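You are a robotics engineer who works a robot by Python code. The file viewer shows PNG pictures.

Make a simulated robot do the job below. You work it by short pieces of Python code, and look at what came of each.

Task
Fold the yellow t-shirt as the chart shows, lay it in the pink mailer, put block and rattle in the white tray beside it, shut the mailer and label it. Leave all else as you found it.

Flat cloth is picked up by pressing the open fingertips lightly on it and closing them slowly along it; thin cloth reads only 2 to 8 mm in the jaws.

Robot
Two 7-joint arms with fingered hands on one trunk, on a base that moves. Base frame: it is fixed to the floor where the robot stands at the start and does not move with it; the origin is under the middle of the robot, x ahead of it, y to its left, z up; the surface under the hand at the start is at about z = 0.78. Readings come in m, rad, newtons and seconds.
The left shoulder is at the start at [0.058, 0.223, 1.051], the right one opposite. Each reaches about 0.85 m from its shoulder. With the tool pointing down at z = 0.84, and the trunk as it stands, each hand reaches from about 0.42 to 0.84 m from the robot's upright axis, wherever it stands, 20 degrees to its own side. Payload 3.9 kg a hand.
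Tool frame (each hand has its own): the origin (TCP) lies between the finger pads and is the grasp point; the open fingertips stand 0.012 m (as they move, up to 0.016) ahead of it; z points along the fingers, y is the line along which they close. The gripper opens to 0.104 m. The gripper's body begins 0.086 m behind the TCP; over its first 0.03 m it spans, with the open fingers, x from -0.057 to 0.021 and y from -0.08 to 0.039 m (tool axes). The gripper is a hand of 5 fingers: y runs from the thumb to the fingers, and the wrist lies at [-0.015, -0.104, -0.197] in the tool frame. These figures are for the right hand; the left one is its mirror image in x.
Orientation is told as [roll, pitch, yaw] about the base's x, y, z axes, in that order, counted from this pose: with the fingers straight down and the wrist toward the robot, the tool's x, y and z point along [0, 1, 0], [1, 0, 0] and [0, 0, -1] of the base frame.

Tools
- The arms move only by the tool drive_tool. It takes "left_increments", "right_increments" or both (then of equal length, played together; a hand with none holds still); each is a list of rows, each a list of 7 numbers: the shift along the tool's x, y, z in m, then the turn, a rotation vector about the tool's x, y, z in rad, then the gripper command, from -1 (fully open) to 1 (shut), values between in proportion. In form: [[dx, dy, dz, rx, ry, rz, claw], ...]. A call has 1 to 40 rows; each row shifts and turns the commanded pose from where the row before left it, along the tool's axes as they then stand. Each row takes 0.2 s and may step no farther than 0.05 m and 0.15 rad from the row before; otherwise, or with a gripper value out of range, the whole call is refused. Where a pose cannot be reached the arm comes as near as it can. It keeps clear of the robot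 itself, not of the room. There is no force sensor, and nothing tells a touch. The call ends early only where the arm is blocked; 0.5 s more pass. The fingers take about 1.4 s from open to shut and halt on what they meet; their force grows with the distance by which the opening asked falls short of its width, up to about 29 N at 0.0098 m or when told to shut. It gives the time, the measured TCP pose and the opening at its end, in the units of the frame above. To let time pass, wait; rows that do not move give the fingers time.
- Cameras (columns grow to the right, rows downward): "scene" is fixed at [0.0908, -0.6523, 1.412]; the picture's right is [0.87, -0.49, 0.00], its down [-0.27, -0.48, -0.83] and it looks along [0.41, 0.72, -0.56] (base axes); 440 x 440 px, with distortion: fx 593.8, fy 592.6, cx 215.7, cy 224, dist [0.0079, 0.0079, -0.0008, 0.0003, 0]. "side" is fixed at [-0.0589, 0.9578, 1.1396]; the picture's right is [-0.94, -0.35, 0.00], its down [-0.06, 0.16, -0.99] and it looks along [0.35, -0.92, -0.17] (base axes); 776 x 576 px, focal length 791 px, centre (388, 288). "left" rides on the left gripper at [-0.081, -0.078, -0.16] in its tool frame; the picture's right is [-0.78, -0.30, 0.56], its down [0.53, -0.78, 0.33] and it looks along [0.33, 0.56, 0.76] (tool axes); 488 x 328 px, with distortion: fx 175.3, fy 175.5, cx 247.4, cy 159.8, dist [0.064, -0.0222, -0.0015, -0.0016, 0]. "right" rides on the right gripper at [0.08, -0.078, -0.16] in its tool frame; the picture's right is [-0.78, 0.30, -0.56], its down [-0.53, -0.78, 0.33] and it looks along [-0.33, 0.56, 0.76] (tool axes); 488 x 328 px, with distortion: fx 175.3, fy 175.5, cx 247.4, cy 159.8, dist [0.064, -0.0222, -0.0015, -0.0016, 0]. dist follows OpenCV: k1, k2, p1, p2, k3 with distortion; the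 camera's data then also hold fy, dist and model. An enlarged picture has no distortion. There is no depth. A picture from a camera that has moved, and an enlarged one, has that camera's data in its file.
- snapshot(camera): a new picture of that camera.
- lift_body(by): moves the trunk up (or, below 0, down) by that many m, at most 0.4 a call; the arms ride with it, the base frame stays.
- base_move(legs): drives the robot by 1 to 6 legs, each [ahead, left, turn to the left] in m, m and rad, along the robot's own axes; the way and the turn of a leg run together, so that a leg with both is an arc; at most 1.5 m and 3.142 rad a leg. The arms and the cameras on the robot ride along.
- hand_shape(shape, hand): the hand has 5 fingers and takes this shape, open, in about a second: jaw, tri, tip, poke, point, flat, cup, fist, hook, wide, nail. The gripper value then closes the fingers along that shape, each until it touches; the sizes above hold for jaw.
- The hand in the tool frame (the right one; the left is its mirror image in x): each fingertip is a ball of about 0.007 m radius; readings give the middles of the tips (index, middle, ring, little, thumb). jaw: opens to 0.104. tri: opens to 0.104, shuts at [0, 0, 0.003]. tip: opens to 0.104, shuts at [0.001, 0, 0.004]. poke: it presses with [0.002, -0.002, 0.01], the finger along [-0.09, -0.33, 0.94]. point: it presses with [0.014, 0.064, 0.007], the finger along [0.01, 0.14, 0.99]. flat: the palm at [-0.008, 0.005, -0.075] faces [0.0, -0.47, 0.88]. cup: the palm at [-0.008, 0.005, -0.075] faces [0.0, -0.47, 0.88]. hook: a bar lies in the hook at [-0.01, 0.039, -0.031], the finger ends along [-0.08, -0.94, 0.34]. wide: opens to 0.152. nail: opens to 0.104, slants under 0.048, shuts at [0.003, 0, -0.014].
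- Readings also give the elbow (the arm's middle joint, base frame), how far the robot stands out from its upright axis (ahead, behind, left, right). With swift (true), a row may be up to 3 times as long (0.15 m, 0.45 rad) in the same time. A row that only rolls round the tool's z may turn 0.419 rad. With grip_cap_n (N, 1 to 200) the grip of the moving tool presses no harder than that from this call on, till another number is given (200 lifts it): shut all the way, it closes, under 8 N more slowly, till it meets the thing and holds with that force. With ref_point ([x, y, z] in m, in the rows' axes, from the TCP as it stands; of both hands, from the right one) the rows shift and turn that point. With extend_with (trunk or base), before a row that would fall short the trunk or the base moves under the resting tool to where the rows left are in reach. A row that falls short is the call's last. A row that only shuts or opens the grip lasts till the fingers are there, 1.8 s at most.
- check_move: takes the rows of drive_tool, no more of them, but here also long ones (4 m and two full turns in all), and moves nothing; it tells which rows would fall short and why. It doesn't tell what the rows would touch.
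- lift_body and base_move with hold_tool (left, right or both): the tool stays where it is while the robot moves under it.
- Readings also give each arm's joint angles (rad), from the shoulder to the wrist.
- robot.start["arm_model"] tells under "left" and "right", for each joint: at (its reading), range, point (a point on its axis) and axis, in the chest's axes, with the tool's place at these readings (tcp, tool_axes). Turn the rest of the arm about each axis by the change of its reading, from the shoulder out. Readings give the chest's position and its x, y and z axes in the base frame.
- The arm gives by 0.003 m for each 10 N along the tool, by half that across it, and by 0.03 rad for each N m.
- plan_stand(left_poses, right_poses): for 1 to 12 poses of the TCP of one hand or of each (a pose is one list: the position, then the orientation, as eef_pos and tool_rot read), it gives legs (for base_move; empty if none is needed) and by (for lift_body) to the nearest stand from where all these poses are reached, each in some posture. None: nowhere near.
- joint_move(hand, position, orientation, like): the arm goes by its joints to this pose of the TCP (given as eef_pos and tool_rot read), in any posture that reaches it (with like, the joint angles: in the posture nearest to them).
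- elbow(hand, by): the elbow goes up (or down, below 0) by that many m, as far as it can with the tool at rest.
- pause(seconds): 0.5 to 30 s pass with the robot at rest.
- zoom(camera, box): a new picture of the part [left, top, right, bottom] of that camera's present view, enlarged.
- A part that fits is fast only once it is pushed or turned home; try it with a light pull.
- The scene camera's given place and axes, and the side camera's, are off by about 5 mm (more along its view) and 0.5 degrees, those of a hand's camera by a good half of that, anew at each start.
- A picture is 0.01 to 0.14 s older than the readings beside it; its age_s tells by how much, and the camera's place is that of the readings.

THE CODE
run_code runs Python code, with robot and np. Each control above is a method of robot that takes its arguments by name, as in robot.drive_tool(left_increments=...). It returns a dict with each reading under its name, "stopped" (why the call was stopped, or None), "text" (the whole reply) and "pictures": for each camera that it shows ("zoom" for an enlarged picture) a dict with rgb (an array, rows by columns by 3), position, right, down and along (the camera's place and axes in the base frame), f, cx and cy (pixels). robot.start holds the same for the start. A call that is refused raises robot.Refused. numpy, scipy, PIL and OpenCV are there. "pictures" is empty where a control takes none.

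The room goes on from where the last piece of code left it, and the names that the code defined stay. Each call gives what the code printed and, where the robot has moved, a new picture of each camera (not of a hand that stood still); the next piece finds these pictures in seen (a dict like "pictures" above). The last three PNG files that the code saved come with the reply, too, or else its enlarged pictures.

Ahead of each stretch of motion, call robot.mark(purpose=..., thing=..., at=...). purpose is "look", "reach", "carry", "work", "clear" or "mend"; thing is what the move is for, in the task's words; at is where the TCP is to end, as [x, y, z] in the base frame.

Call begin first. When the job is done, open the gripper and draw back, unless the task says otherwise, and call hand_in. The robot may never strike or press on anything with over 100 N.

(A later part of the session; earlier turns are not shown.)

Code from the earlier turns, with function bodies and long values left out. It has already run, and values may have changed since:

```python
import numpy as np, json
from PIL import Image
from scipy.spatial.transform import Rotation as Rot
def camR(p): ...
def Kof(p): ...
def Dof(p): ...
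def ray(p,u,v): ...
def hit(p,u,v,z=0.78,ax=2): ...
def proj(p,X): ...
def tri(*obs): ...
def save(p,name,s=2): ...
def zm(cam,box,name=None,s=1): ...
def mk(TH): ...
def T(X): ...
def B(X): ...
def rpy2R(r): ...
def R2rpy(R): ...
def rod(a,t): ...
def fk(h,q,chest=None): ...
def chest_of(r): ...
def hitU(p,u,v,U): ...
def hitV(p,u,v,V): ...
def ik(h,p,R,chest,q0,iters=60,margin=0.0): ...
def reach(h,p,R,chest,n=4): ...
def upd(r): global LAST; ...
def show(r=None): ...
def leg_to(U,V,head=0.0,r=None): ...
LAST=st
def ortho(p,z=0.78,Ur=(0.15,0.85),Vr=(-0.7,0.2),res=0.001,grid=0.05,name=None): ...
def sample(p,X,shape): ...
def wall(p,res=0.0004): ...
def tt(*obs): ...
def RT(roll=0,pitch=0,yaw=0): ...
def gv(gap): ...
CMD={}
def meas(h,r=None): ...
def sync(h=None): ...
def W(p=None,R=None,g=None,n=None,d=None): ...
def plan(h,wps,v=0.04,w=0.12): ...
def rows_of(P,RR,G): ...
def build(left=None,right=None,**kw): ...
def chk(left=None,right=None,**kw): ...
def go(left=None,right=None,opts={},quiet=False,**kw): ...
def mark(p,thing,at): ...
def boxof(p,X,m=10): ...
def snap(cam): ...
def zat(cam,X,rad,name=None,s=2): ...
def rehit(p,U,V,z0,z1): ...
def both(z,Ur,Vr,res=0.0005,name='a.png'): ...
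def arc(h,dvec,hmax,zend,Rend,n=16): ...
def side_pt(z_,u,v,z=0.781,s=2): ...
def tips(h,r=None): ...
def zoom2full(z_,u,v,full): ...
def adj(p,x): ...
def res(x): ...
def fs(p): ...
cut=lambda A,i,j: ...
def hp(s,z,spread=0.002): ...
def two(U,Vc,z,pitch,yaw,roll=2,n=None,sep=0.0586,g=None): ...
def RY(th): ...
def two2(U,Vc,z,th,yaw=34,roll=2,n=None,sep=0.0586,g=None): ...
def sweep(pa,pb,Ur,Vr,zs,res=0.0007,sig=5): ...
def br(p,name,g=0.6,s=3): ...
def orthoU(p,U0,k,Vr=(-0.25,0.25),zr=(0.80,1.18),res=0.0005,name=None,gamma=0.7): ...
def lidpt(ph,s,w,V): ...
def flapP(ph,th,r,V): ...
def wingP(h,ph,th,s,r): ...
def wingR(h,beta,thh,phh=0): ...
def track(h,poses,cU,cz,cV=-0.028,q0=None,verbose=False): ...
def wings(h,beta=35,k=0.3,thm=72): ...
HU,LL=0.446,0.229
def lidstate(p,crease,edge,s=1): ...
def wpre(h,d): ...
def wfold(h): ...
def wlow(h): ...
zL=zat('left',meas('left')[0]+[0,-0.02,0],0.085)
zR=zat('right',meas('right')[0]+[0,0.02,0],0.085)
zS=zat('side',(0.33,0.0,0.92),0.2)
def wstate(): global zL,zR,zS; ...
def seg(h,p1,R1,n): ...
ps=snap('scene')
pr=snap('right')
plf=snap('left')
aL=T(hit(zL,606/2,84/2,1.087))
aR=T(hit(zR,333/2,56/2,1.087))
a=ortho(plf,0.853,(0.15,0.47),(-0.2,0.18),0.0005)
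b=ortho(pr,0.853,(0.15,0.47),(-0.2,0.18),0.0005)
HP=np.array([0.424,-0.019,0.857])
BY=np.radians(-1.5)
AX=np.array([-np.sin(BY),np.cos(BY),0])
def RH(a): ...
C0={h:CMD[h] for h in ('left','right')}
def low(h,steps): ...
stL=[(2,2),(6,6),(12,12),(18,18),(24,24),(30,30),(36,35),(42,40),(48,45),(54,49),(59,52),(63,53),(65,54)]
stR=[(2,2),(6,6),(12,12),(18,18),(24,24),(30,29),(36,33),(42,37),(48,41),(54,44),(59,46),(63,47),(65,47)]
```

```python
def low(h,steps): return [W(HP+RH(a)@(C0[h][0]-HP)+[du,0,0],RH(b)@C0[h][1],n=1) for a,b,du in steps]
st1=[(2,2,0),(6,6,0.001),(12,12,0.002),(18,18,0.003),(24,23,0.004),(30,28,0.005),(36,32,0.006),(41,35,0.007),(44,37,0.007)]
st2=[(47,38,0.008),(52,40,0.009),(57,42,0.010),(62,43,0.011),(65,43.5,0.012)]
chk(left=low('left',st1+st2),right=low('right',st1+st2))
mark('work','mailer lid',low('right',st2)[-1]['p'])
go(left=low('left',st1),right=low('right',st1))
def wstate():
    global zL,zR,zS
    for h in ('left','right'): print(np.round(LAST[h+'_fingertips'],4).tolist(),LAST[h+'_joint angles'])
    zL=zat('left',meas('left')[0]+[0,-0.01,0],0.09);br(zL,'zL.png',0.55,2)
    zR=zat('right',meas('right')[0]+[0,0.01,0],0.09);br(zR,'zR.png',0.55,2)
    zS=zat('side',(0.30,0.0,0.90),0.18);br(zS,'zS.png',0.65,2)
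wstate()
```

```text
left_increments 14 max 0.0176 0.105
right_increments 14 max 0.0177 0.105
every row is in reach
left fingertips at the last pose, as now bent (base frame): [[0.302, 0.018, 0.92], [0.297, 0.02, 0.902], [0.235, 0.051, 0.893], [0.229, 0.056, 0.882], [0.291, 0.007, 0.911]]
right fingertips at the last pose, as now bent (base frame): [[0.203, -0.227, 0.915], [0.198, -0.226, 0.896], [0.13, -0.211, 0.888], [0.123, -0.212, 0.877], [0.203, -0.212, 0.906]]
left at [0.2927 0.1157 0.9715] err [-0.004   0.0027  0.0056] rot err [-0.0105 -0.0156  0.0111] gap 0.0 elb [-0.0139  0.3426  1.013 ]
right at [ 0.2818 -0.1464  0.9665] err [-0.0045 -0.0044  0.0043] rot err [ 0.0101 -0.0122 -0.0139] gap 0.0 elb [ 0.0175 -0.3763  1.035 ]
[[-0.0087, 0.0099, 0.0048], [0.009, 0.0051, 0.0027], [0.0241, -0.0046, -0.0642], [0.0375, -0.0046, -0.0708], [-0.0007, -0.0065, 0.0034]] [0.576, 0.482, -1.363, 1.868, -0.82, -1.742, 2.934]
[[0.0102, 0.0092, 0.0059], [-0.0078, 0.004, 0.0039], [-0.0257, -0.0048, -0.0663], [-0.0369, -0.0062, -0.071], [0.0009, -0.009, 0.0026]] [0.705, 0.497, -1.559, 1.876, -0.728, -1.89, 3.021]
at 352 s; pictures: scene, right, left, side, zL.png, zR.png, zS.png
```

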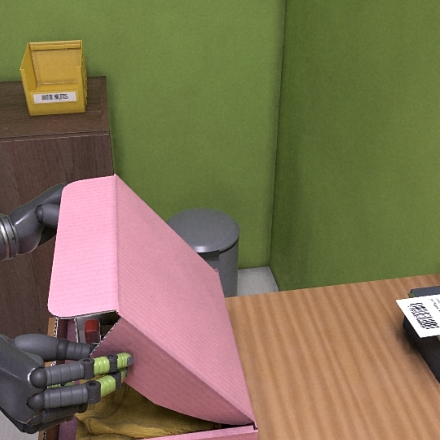

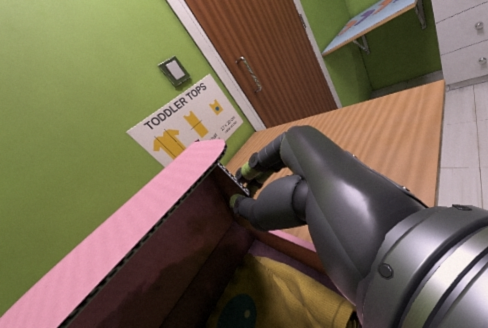

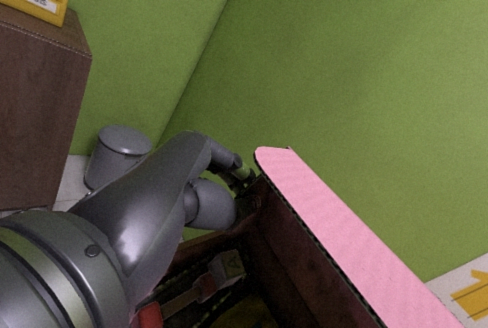

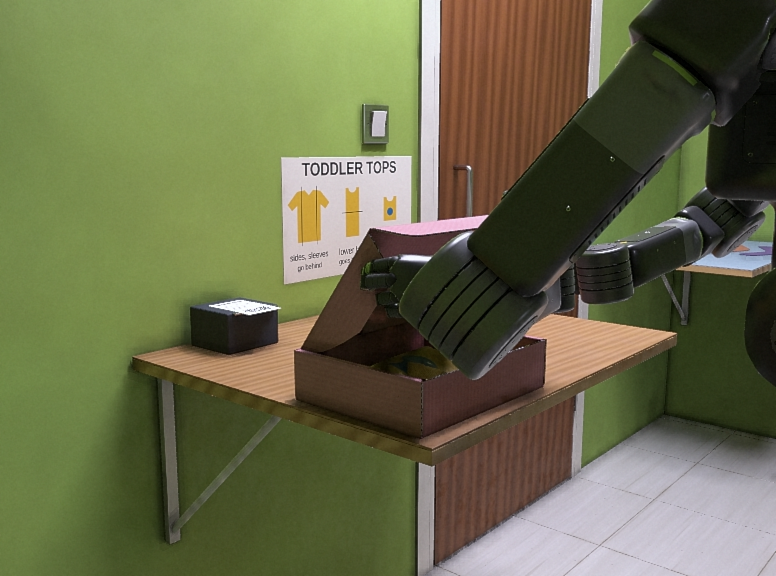

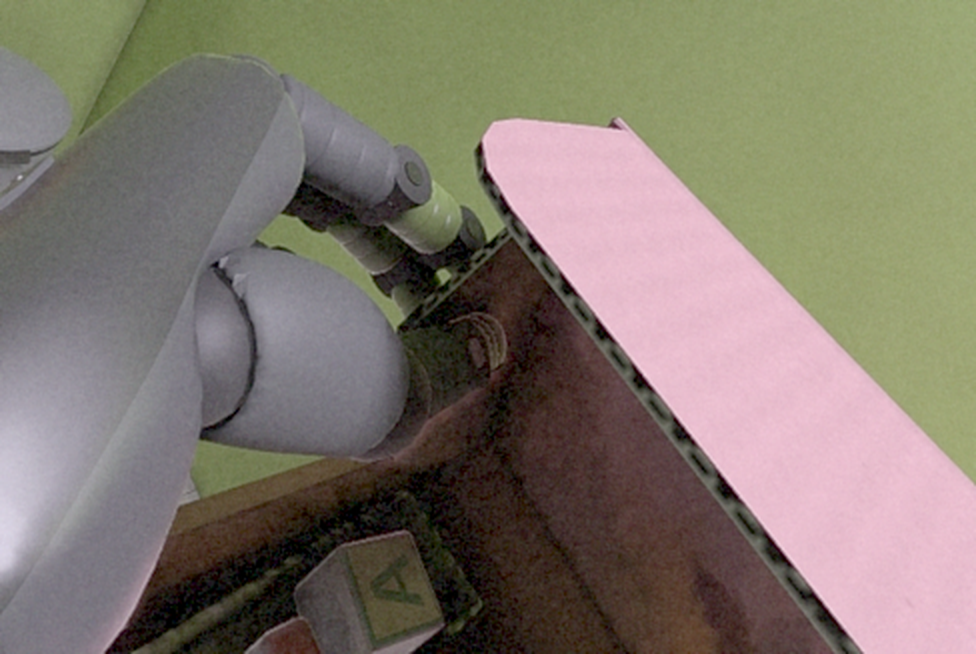

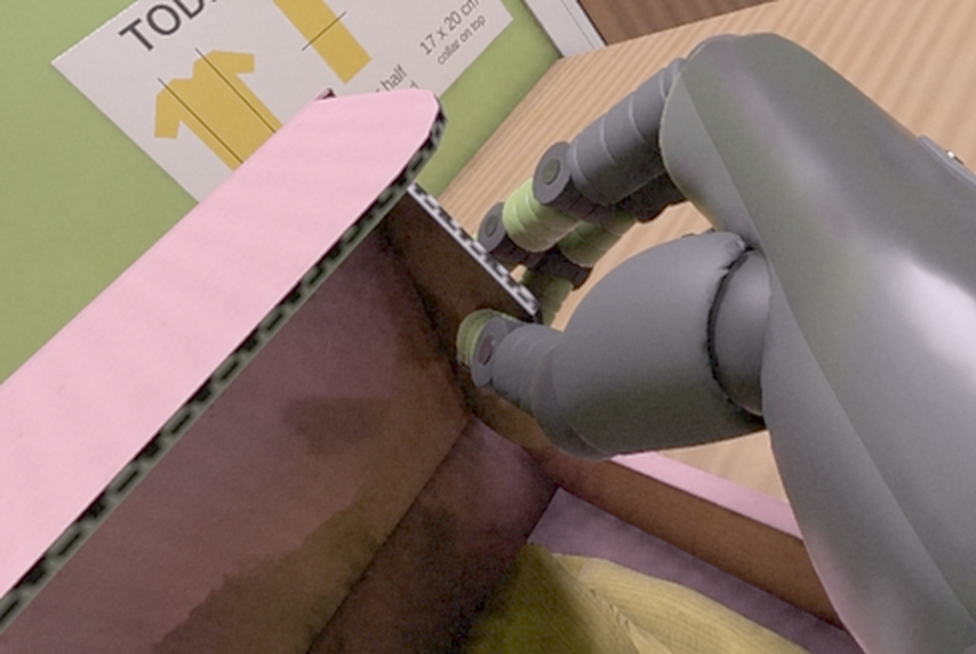

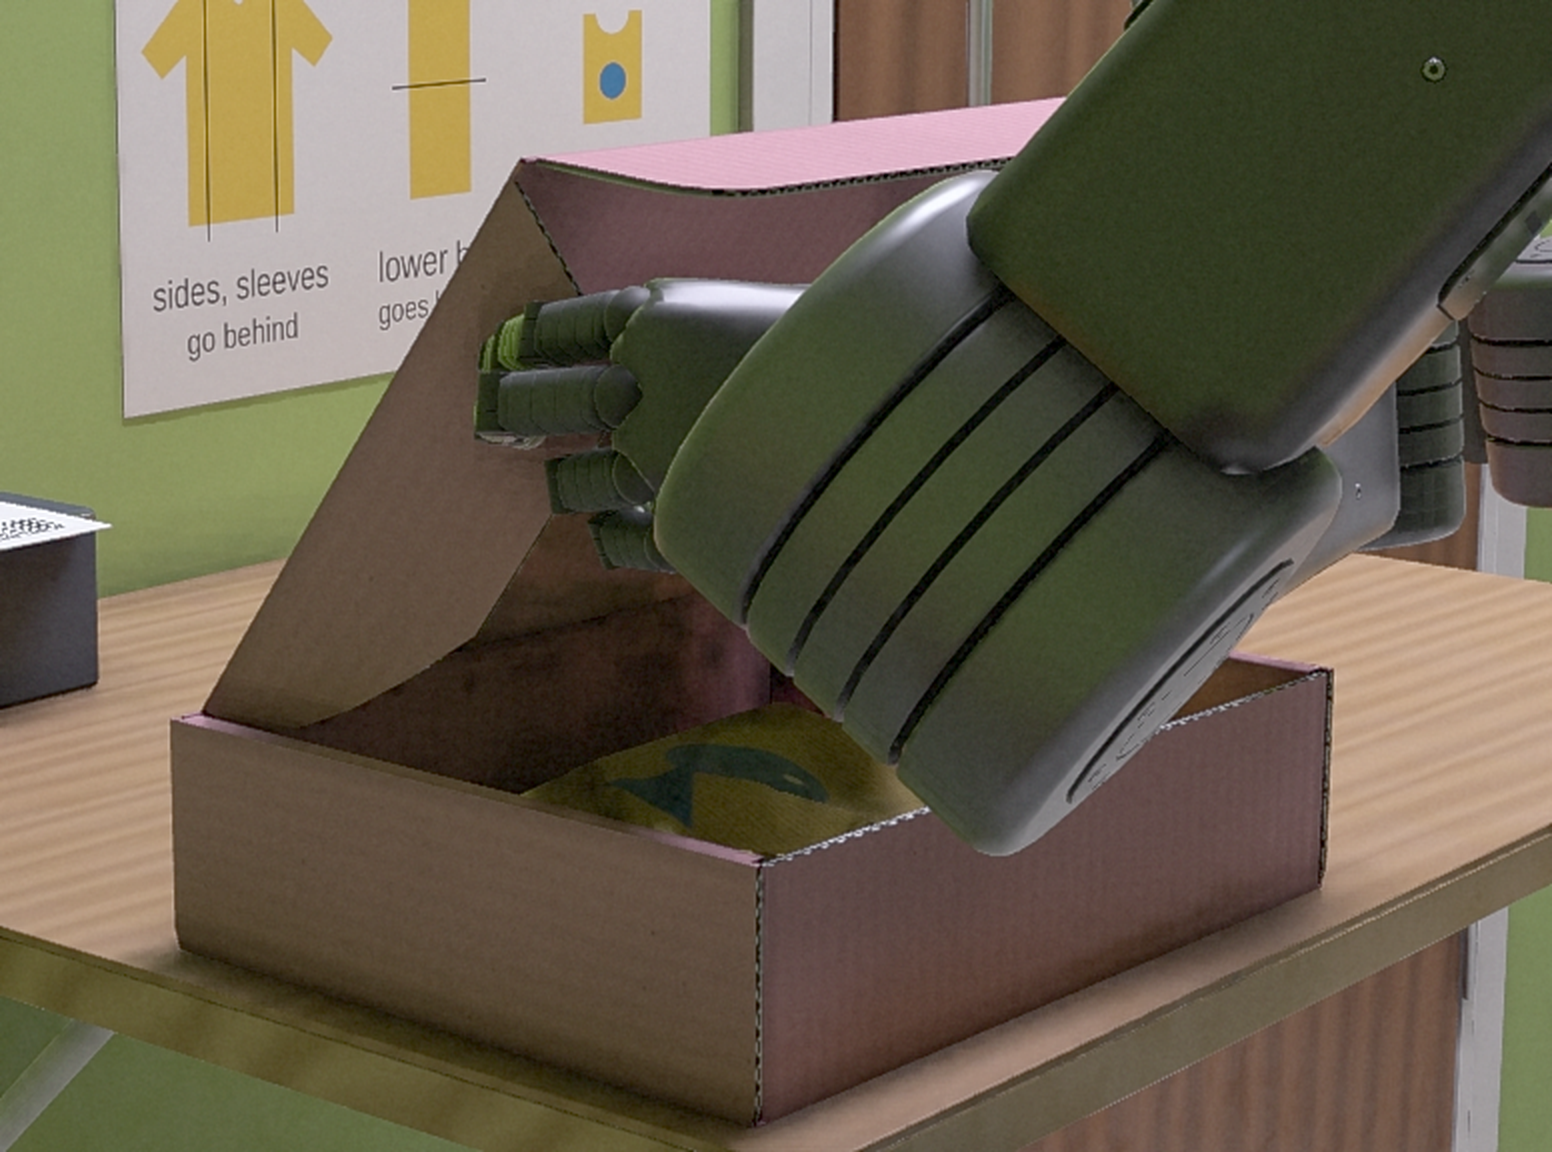

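```python
st2L=[(47,38,0.008),(52,40,0.009),(57,41.5,0.010),(62,42.5,0.011),(65,43,0.012)]
st2R=[(47,37,0.008),(52,37.5,0.009),(57,38,0.010),(62,38,0.011),(65,38,0.012)]
chk(left=low('left',st2L),right=low('right',st2R))
go(left=low('left',st2L),right=low('right',st2R))
wstate()
```

```text
left_increments 5 max 0.015 0.035
right_increments 5 max 0.0151 0.009
every row is in reach
left fingertips at the last pose, as now bent (base frame): [[0.303, 0.018, 0.92], [0.297, 0.019, 0.902], [0.235, 0.051, 0.894], [0.229, 0.056, 0.883], [0.291, 0.007, 0.909]]
right fingertips at the last pose, as now bent (base frame): [[0.205, -0.23, 0.914], [0.199, -0.227, 0.897], [0.129, -0.21, 0.895], [0.121, -0.211, 0.884], [0.202, -0.212, 0.903]]
left at [0.268  0.1165 0.9151] err [-0.0039  0.0027  0.0057] rot err [-0.0092 -0.0169  0.0087] gap 0.0 elb [-0.1173  0.3021  0.954 ]
right at [ 0.2592 -0.146   0.9092] err [-0.0037 -0.0047  0.0047] rot err [ 0.0123 -0.0155 -0.0148] gap 0.0 elb [-0.0575 -0.3598  0.981 ]
[[-0.0087, 0.0099, 0.0048], [0.0088, 0.0057, 0.004], [0.0241, -0.0046, -0.0642], [0.0375, -0.0046, -0.0708], [0.0012, -0.0074, 0.0033]] [0.169, 0.346, -1.019, 1.677, -1.271, -1.428, 3.025]
[[0.0102, 0.0092, 0.0059], [-0.0088, 0.0026, 0.0029], [-0.0257, -0.0048, -0.0663], [-0.0369, -0.0062, -0.071], [-0.0007, -0.0103, 0.003]] [0.384, 0.44, -1.325, 1.731, -1.011, -1.696, 3.023]
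at 354 s; pictures: scene, right, left, side, zL.png, zR.png, zS.png
```

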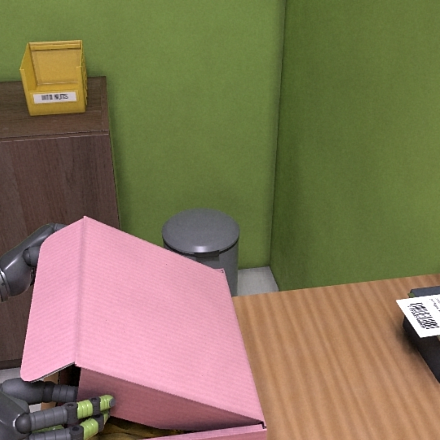

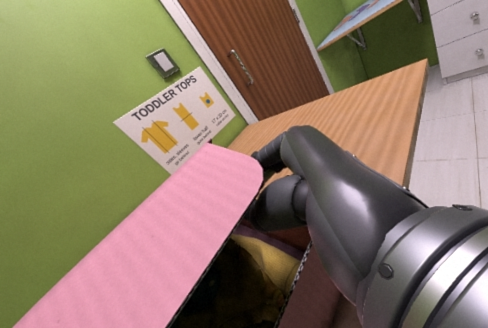

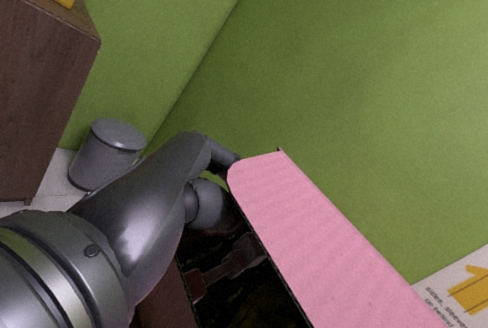

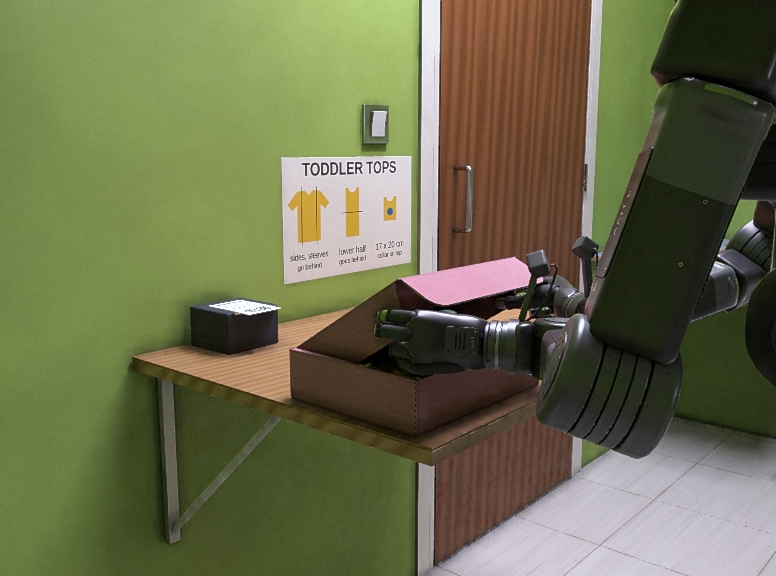

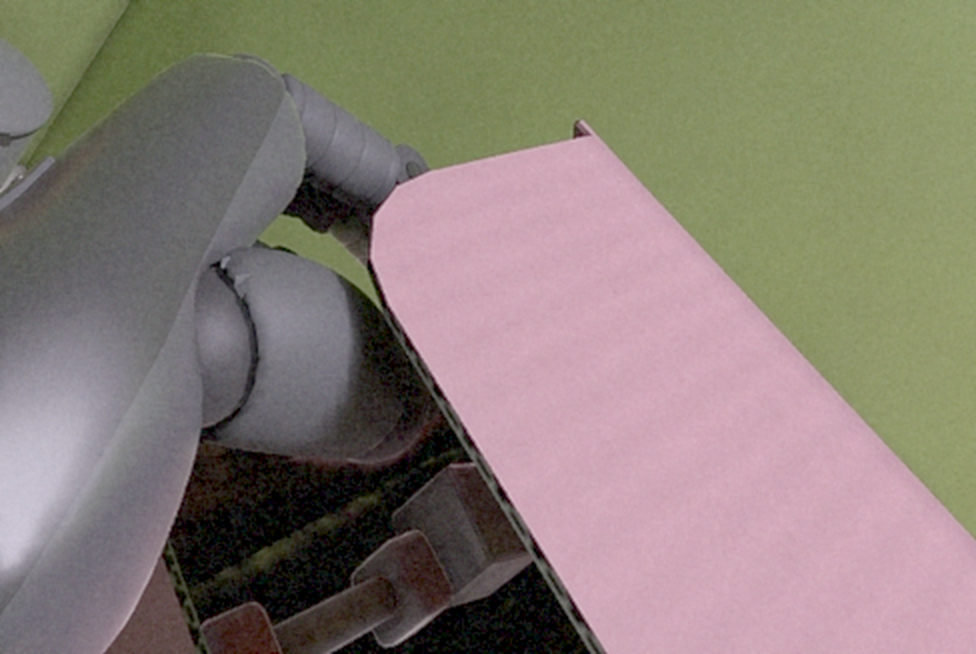

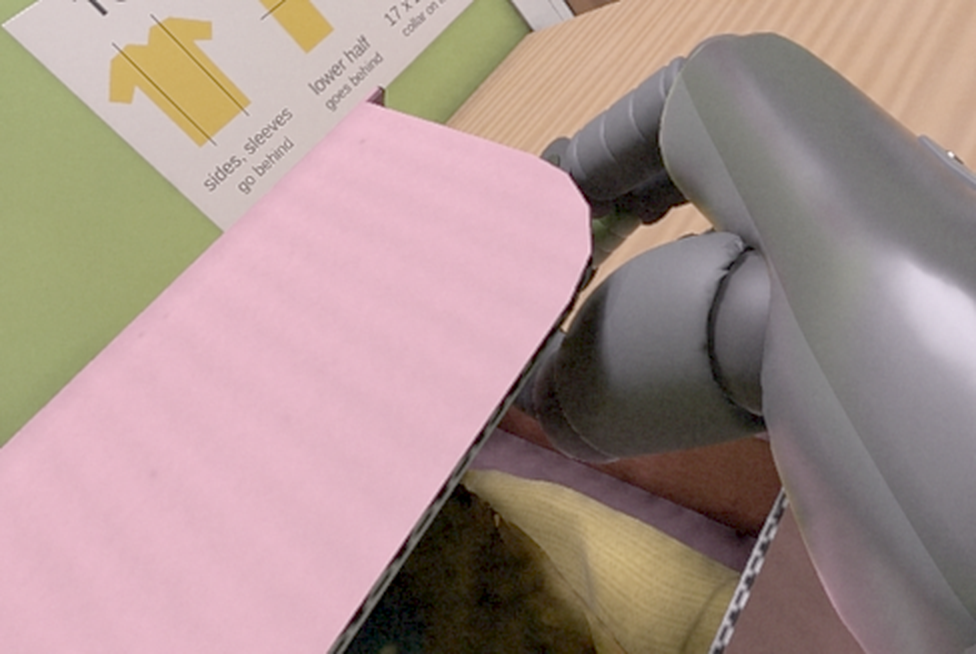

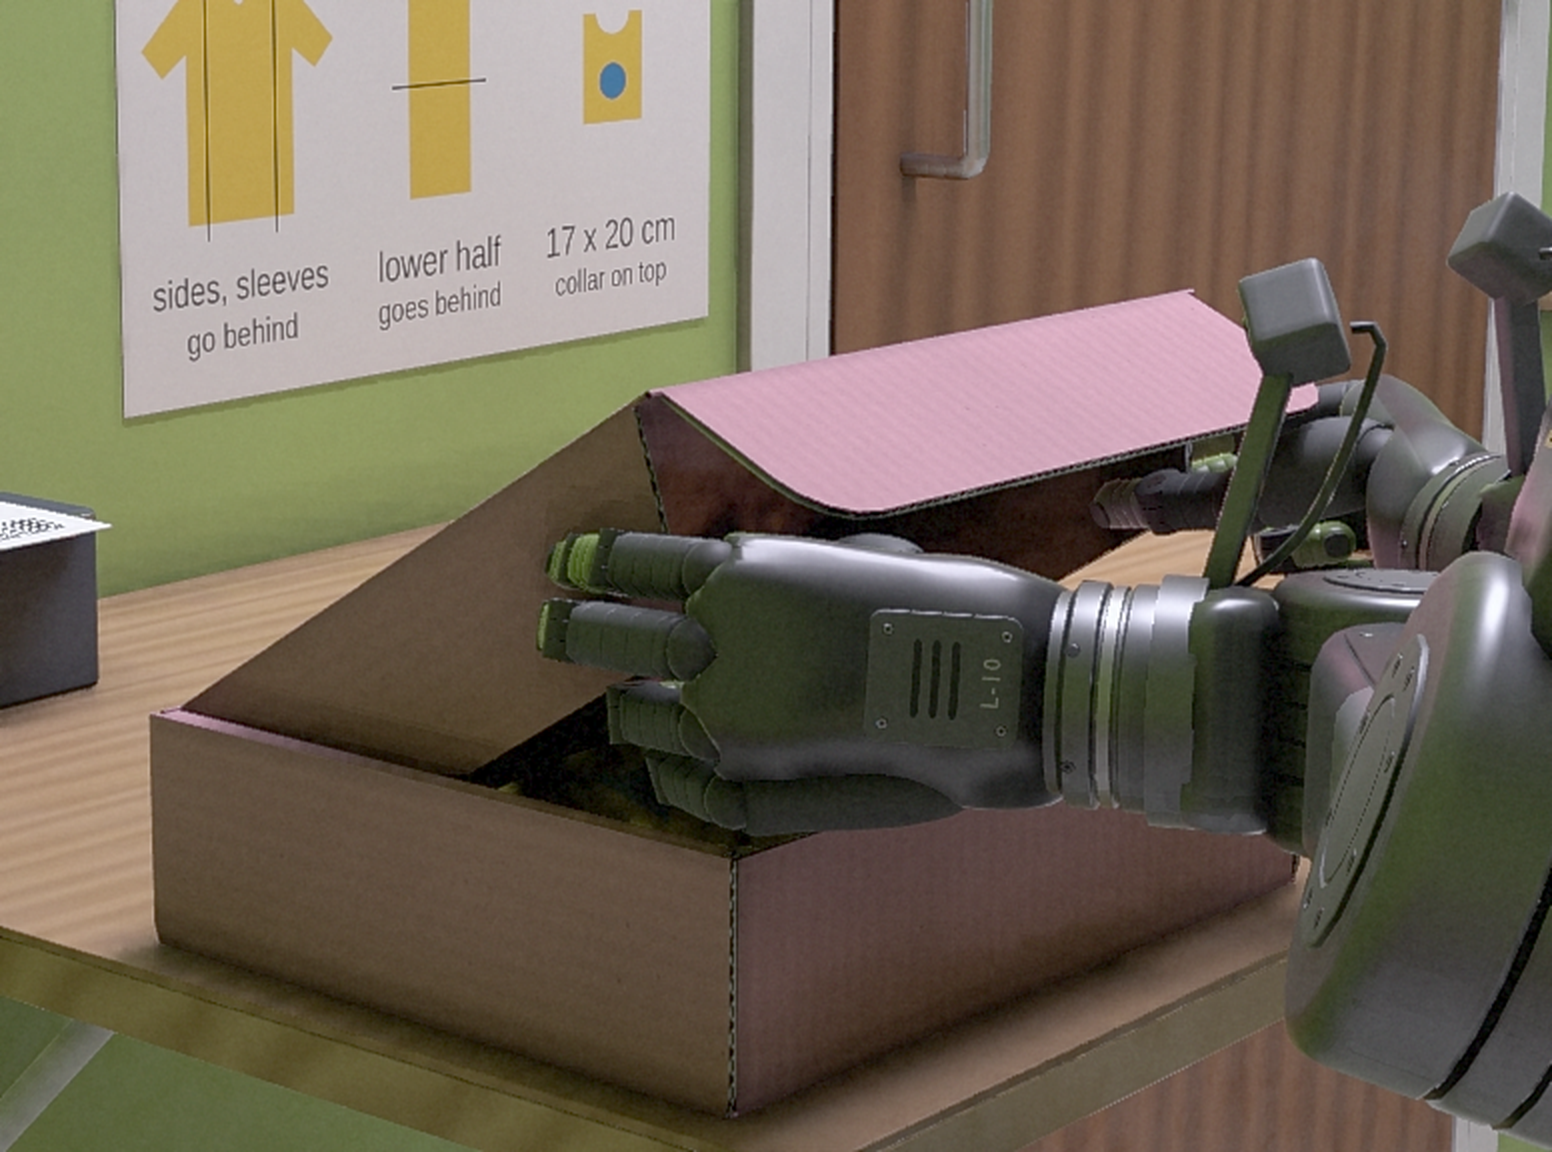

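```python
ps=snap('scene');pr=snap('right');plf=snap('left')
zc=zm('scene',[100,300,280,440]);br(zc,'zc.png',0.7,2)
zd=zat('side',(0.38,0.125,0.86),0.06);br(zd,'zd.png',0.6,2)
cL=tt((zL,582/2,124/2),(fs(zS),650/2,394/2));cR=tt((zR,380/2,89/2),(ps,76,364));print(cL,cR)
print(tt((zL,582/2,124/2),(ps,85,216)))
print('front wall',T(hit(zR,785/2,492/2,0.853)),T(hit(zR,715/2,645/2,0.853)),T(hit(zL,168/2,545/2,0.853)),T(hit(zL,200/2,645/2,0.853)))
print('scene',T(hit(ps,224,269,0.855)),T(hit(ps,263,424,0.857)))
br(pr,'pr.png',0.6,3)
```

```text
(array([0.2496, 0.1212, 0.9753]), [0.0022, 0.0022]) (array([ 0.2422, -0.154 ,  0.9746]), [0.0048, 0.0048])
(array([0.2454, 0.1181, 0.9716]), [0.0027, 0.0027])
front wall [ 0.2019 -0.1429  0.853 ] [ 0.2031 -0.1067  0.853 ] [0.2057 0.1033 0.853 ] [0.2044 0.0823 0.853 ]
scene [0.4386 0.1123 0.855 ] [ 0.4305 -0.1724  0.857 ]
at 354 s; pictures: zc.png, zd.png, pr.png
```

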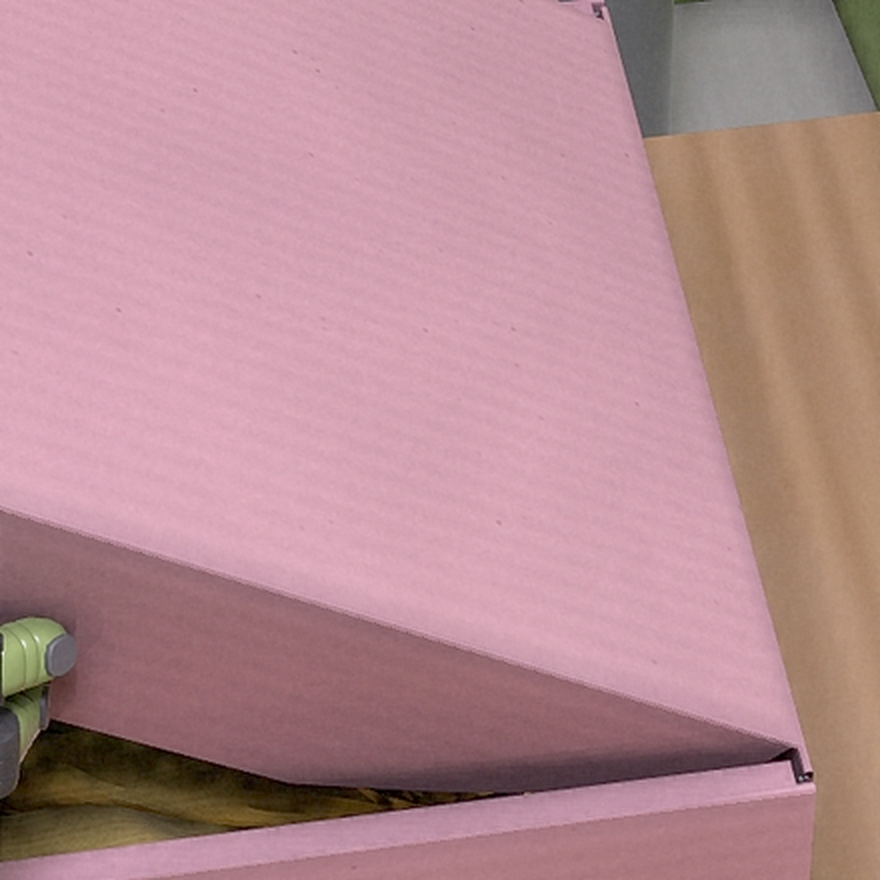

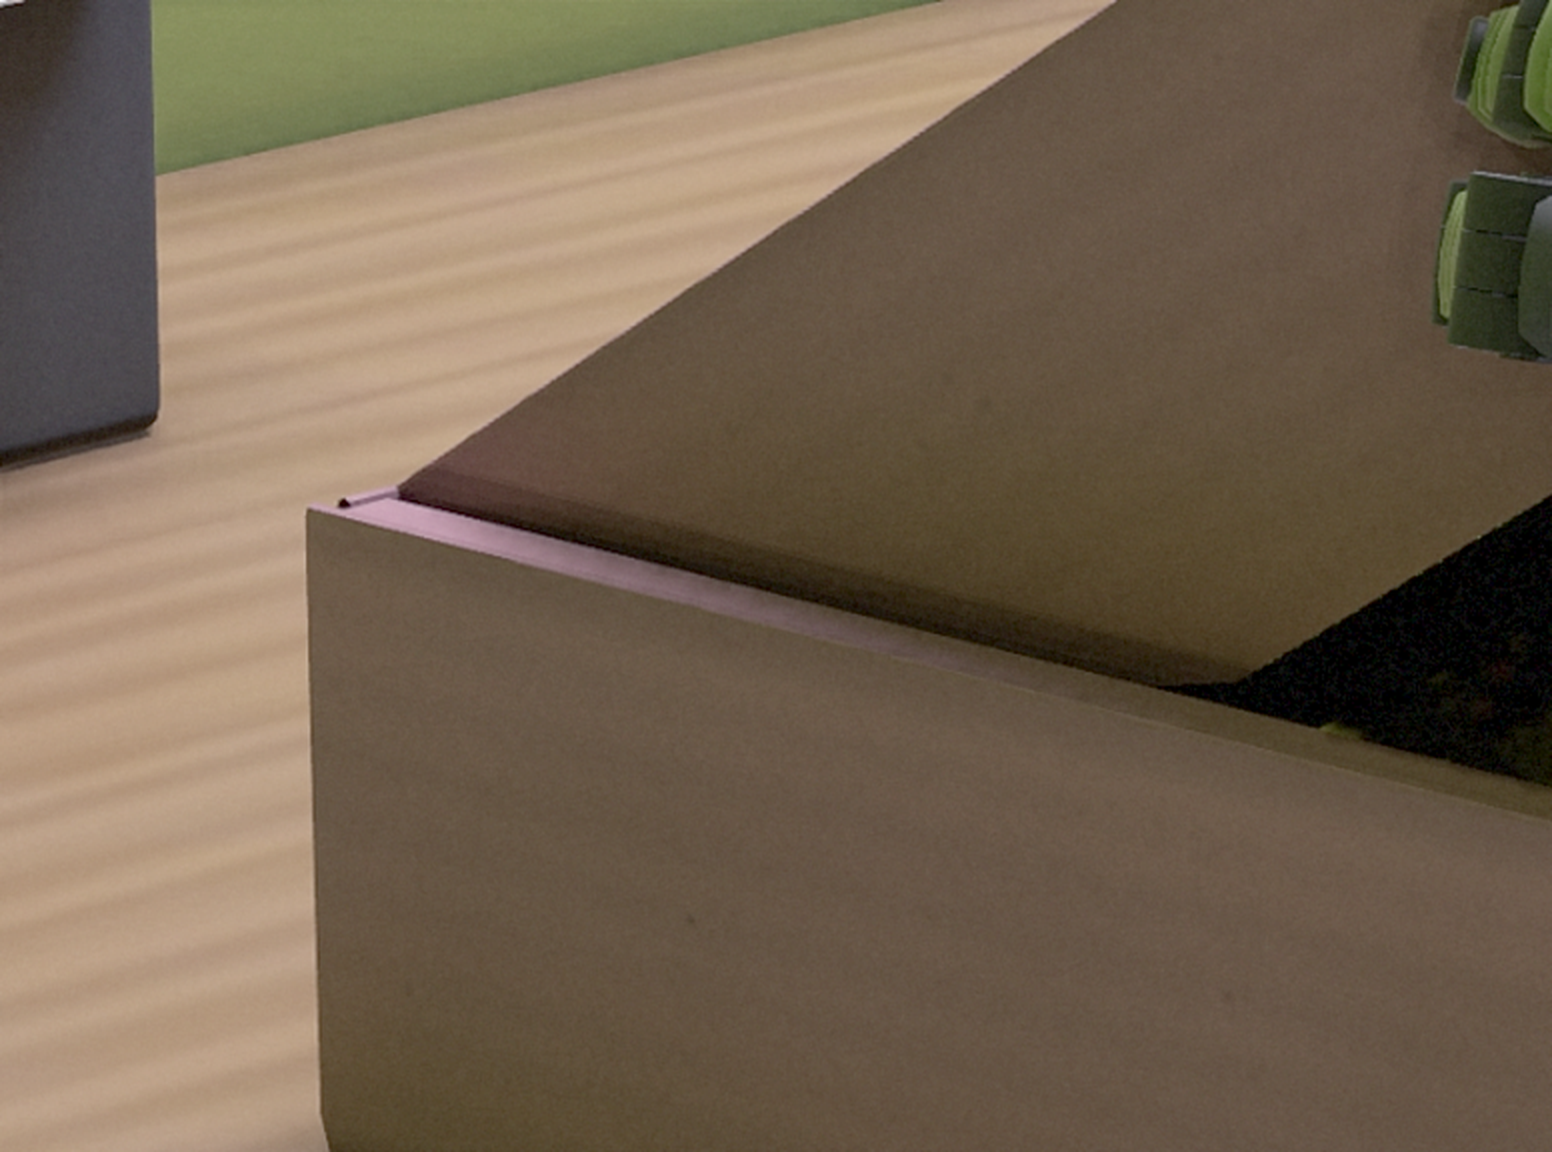

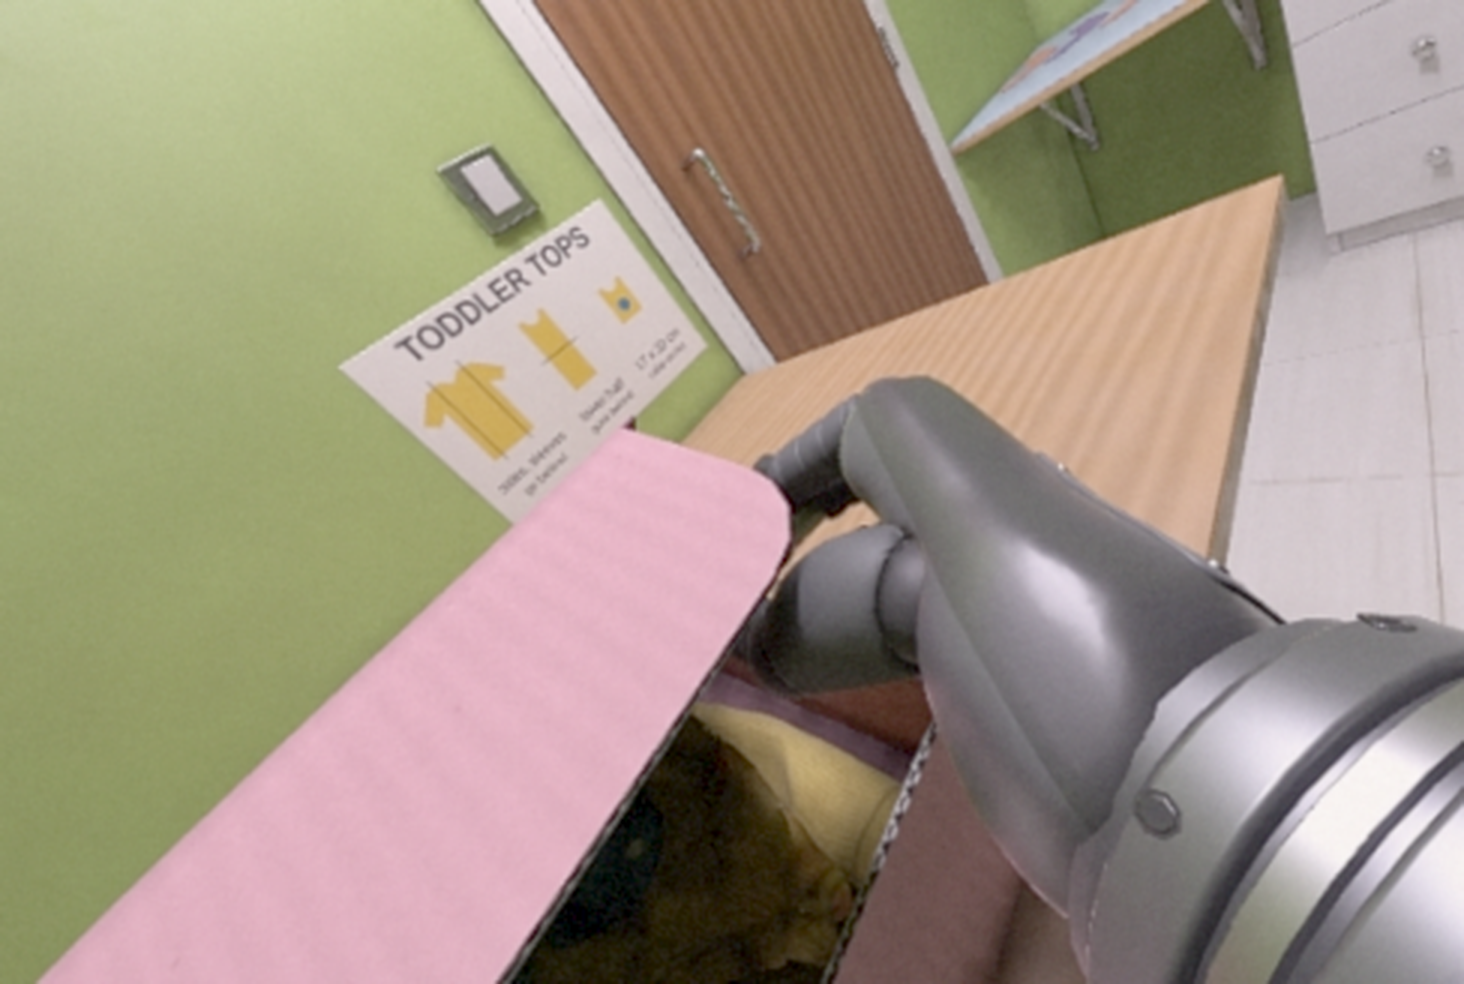

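```python
HU=0.440;VN=-0.02
def fork(ph,th,a=0.04,rt=0.042,off_t=0.0,off_f=0.0,V=None):
    "thumb on the flap, fingers on the lid; returns TCP, R, gap"
    V=VN if V is None else V
    t=np.radians(th);k=0.0085+off_t
    pt=lidpt(ph,LL+rt*np.cos(t)+k*np.sin(t),rt*np.sin(t)-k*np.cos(t),V);pf=lidpt(ph,LL-a,-0.0085-off_f,V)
    d=pf-pt;el=np.degrees(np.arctan2(d[2],d[0]));R=RY(el)@RT(0,0,0)
    return (pt+pf)/2-0.0035*R[:,2],R,np.linalg.norm(d)-0.014,el
for x in ((59,58),(62,70),(66,85),(70,100),(73,104),(77,101),(80,98)): print(x,*[np.round(v,4) for v in (fork(*x)[0],fork(*x)[2],fork(*x)[3])])
pl,Rl=CMD['left'];prr,Rr=CMD['right']
P1,R1,g1,_=fork(59,58,off_t=0.008,off_f=0.002)
outR=[W(prr+[-0.002,-0.008,-0.003],Rr,gv(0.012),n=2),W(prr+[-0.006,-0.012,0.0],Rr,gv(0.022),n=2),W((0.213,-0.157,0.913),RY(-2)@Rr,n=2),W((0.195,-0.215,0.925),wingR('right',18,52),gv(0.035),n=3),
      W((0.205,-0.235,0.99),RT(45,-8,-25),gv(0.05)),W((0.235,-0.12,1.035),RT(15,-3,-5),gv(0.065)),W(P1+[0,-0.004,0.03],R1,gv(g1),n=3)]
outL=[W(pl+[-0.002,0.005,-0.006],Rl,n=3)]
chk(left=outL,right=outR+[W(P1,R1,n=2)])
```

```text
(59, 58) [ 0.2425 -0.02    0.966 ] 0.066 -1.3053
(62, 70) [ 0.2385 -0.02    0.9514] 0.0629 7.8544
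(66, 85) [ 0.2357 -0.02    0.9329] 0.058 19.576
(70, 100) [ 0.2354 -0.02    0.9155] 0.0517 31.3352
(73, 104) [ 0.234  -0.02    0.9042] 0.0499 36.4133
(77, 101) [ 0.2301 -0.02    0.89  ] 0.0513 38.8543
(80, 98) [ 0.2277 -0.02    0.8793] 0.0526 40.2978
left_increments 26 max 0.0027 0.0
right_increments 26 max 0.0423 0.154
every row is in reach
left fingertips at the last pose, as now bent (base frame): [[0.302, 0.024, 0.914], [0.299, 0.025, 0.896], [0.235, 0.056, 0.888], [0.229, 0.061, 0.877], [0.29, 0.012, 0.901]]
right fingertips at the last pose, as now bent (base frame): [[0.23, -0.095, 0.964], [0.218, -0.11, 0.968], [0.211, -0.124, 1.037], [0.206, -0.135, 1.042], [0.209, -0.098, 0.969]]
at 354 s; pictures: scene, side
```

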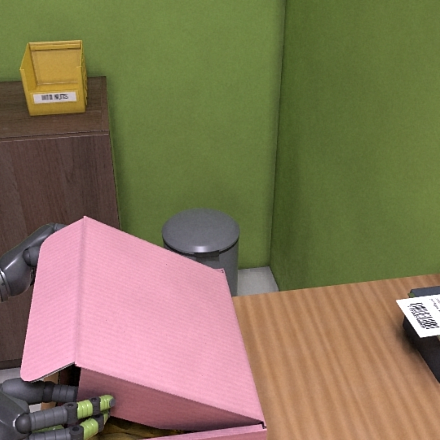

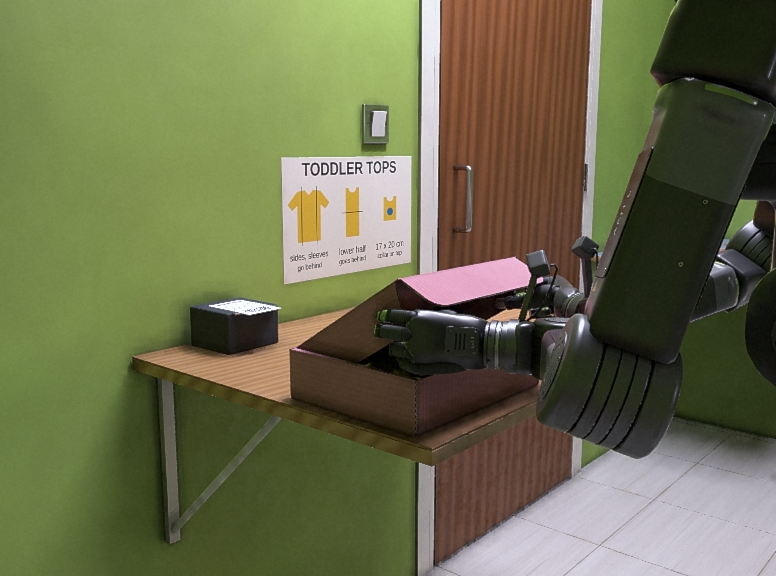

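```python
mark('clear','right wing of the mailer lid',(0.213,-0.157,0.913))
go(left=[W(pl+[-0.002,0.005,-0.006],Rl,n=2),W(n=2)],right=outR[:2])
for h in ('left','right'): print(np.round(LAST[h+'_fingertips'],4).tolist(),LAST[h+'_joint angles'])
zc=zm('scene',[60,270,290,440]);br(zc,'zc.png',0.7,2)
zS=zat('side',(0.30,0.0,0.90),0.18);br(zS,'zS.png',0.65,2)
```

```text
left at [0.2659 0.1191 0.9077] err [-0.004   0.0003  0.0043] rot err [-0.0079 -0.0111  0.0028] gap 0.0 elb [-0.1382  0.2925  0.947 ]
right at [ 0.2552 -0.1531  0.9045] err [-0.0017  0.0002 -0.    ] rot err [-0.0001 -0.0012 -0.003 ] gap 0.0229 elb [-0.0805 -0.3638  0.974 ]
[[-0.0095, 0.0082, 0.0057], [0.009, 0.0054, 0.0042], [0.0241, -0.0046, -0.0642], [0.0375, -0.0046, -0.0708], [0.0006, -0.0087, 0.0023]] [0.094, 0.309, -0.925, 1.667, -1.339, -1.342, 3.019]
[[0.0086, 0.0185, 0.0045], [-0.0089, 0.0184, 0.0044], [-0.0253, -0.007, -0.0544], [-0.0358, -0.0081, -0.0626], [-0.0001, -0.0198, 0.0027]] [0.298, 0.449, -1.23, 1.751, -1.068, -1.62, 2.981]
at 356 s; pictures: scene, right, left, side, zc.png, zS.png
```

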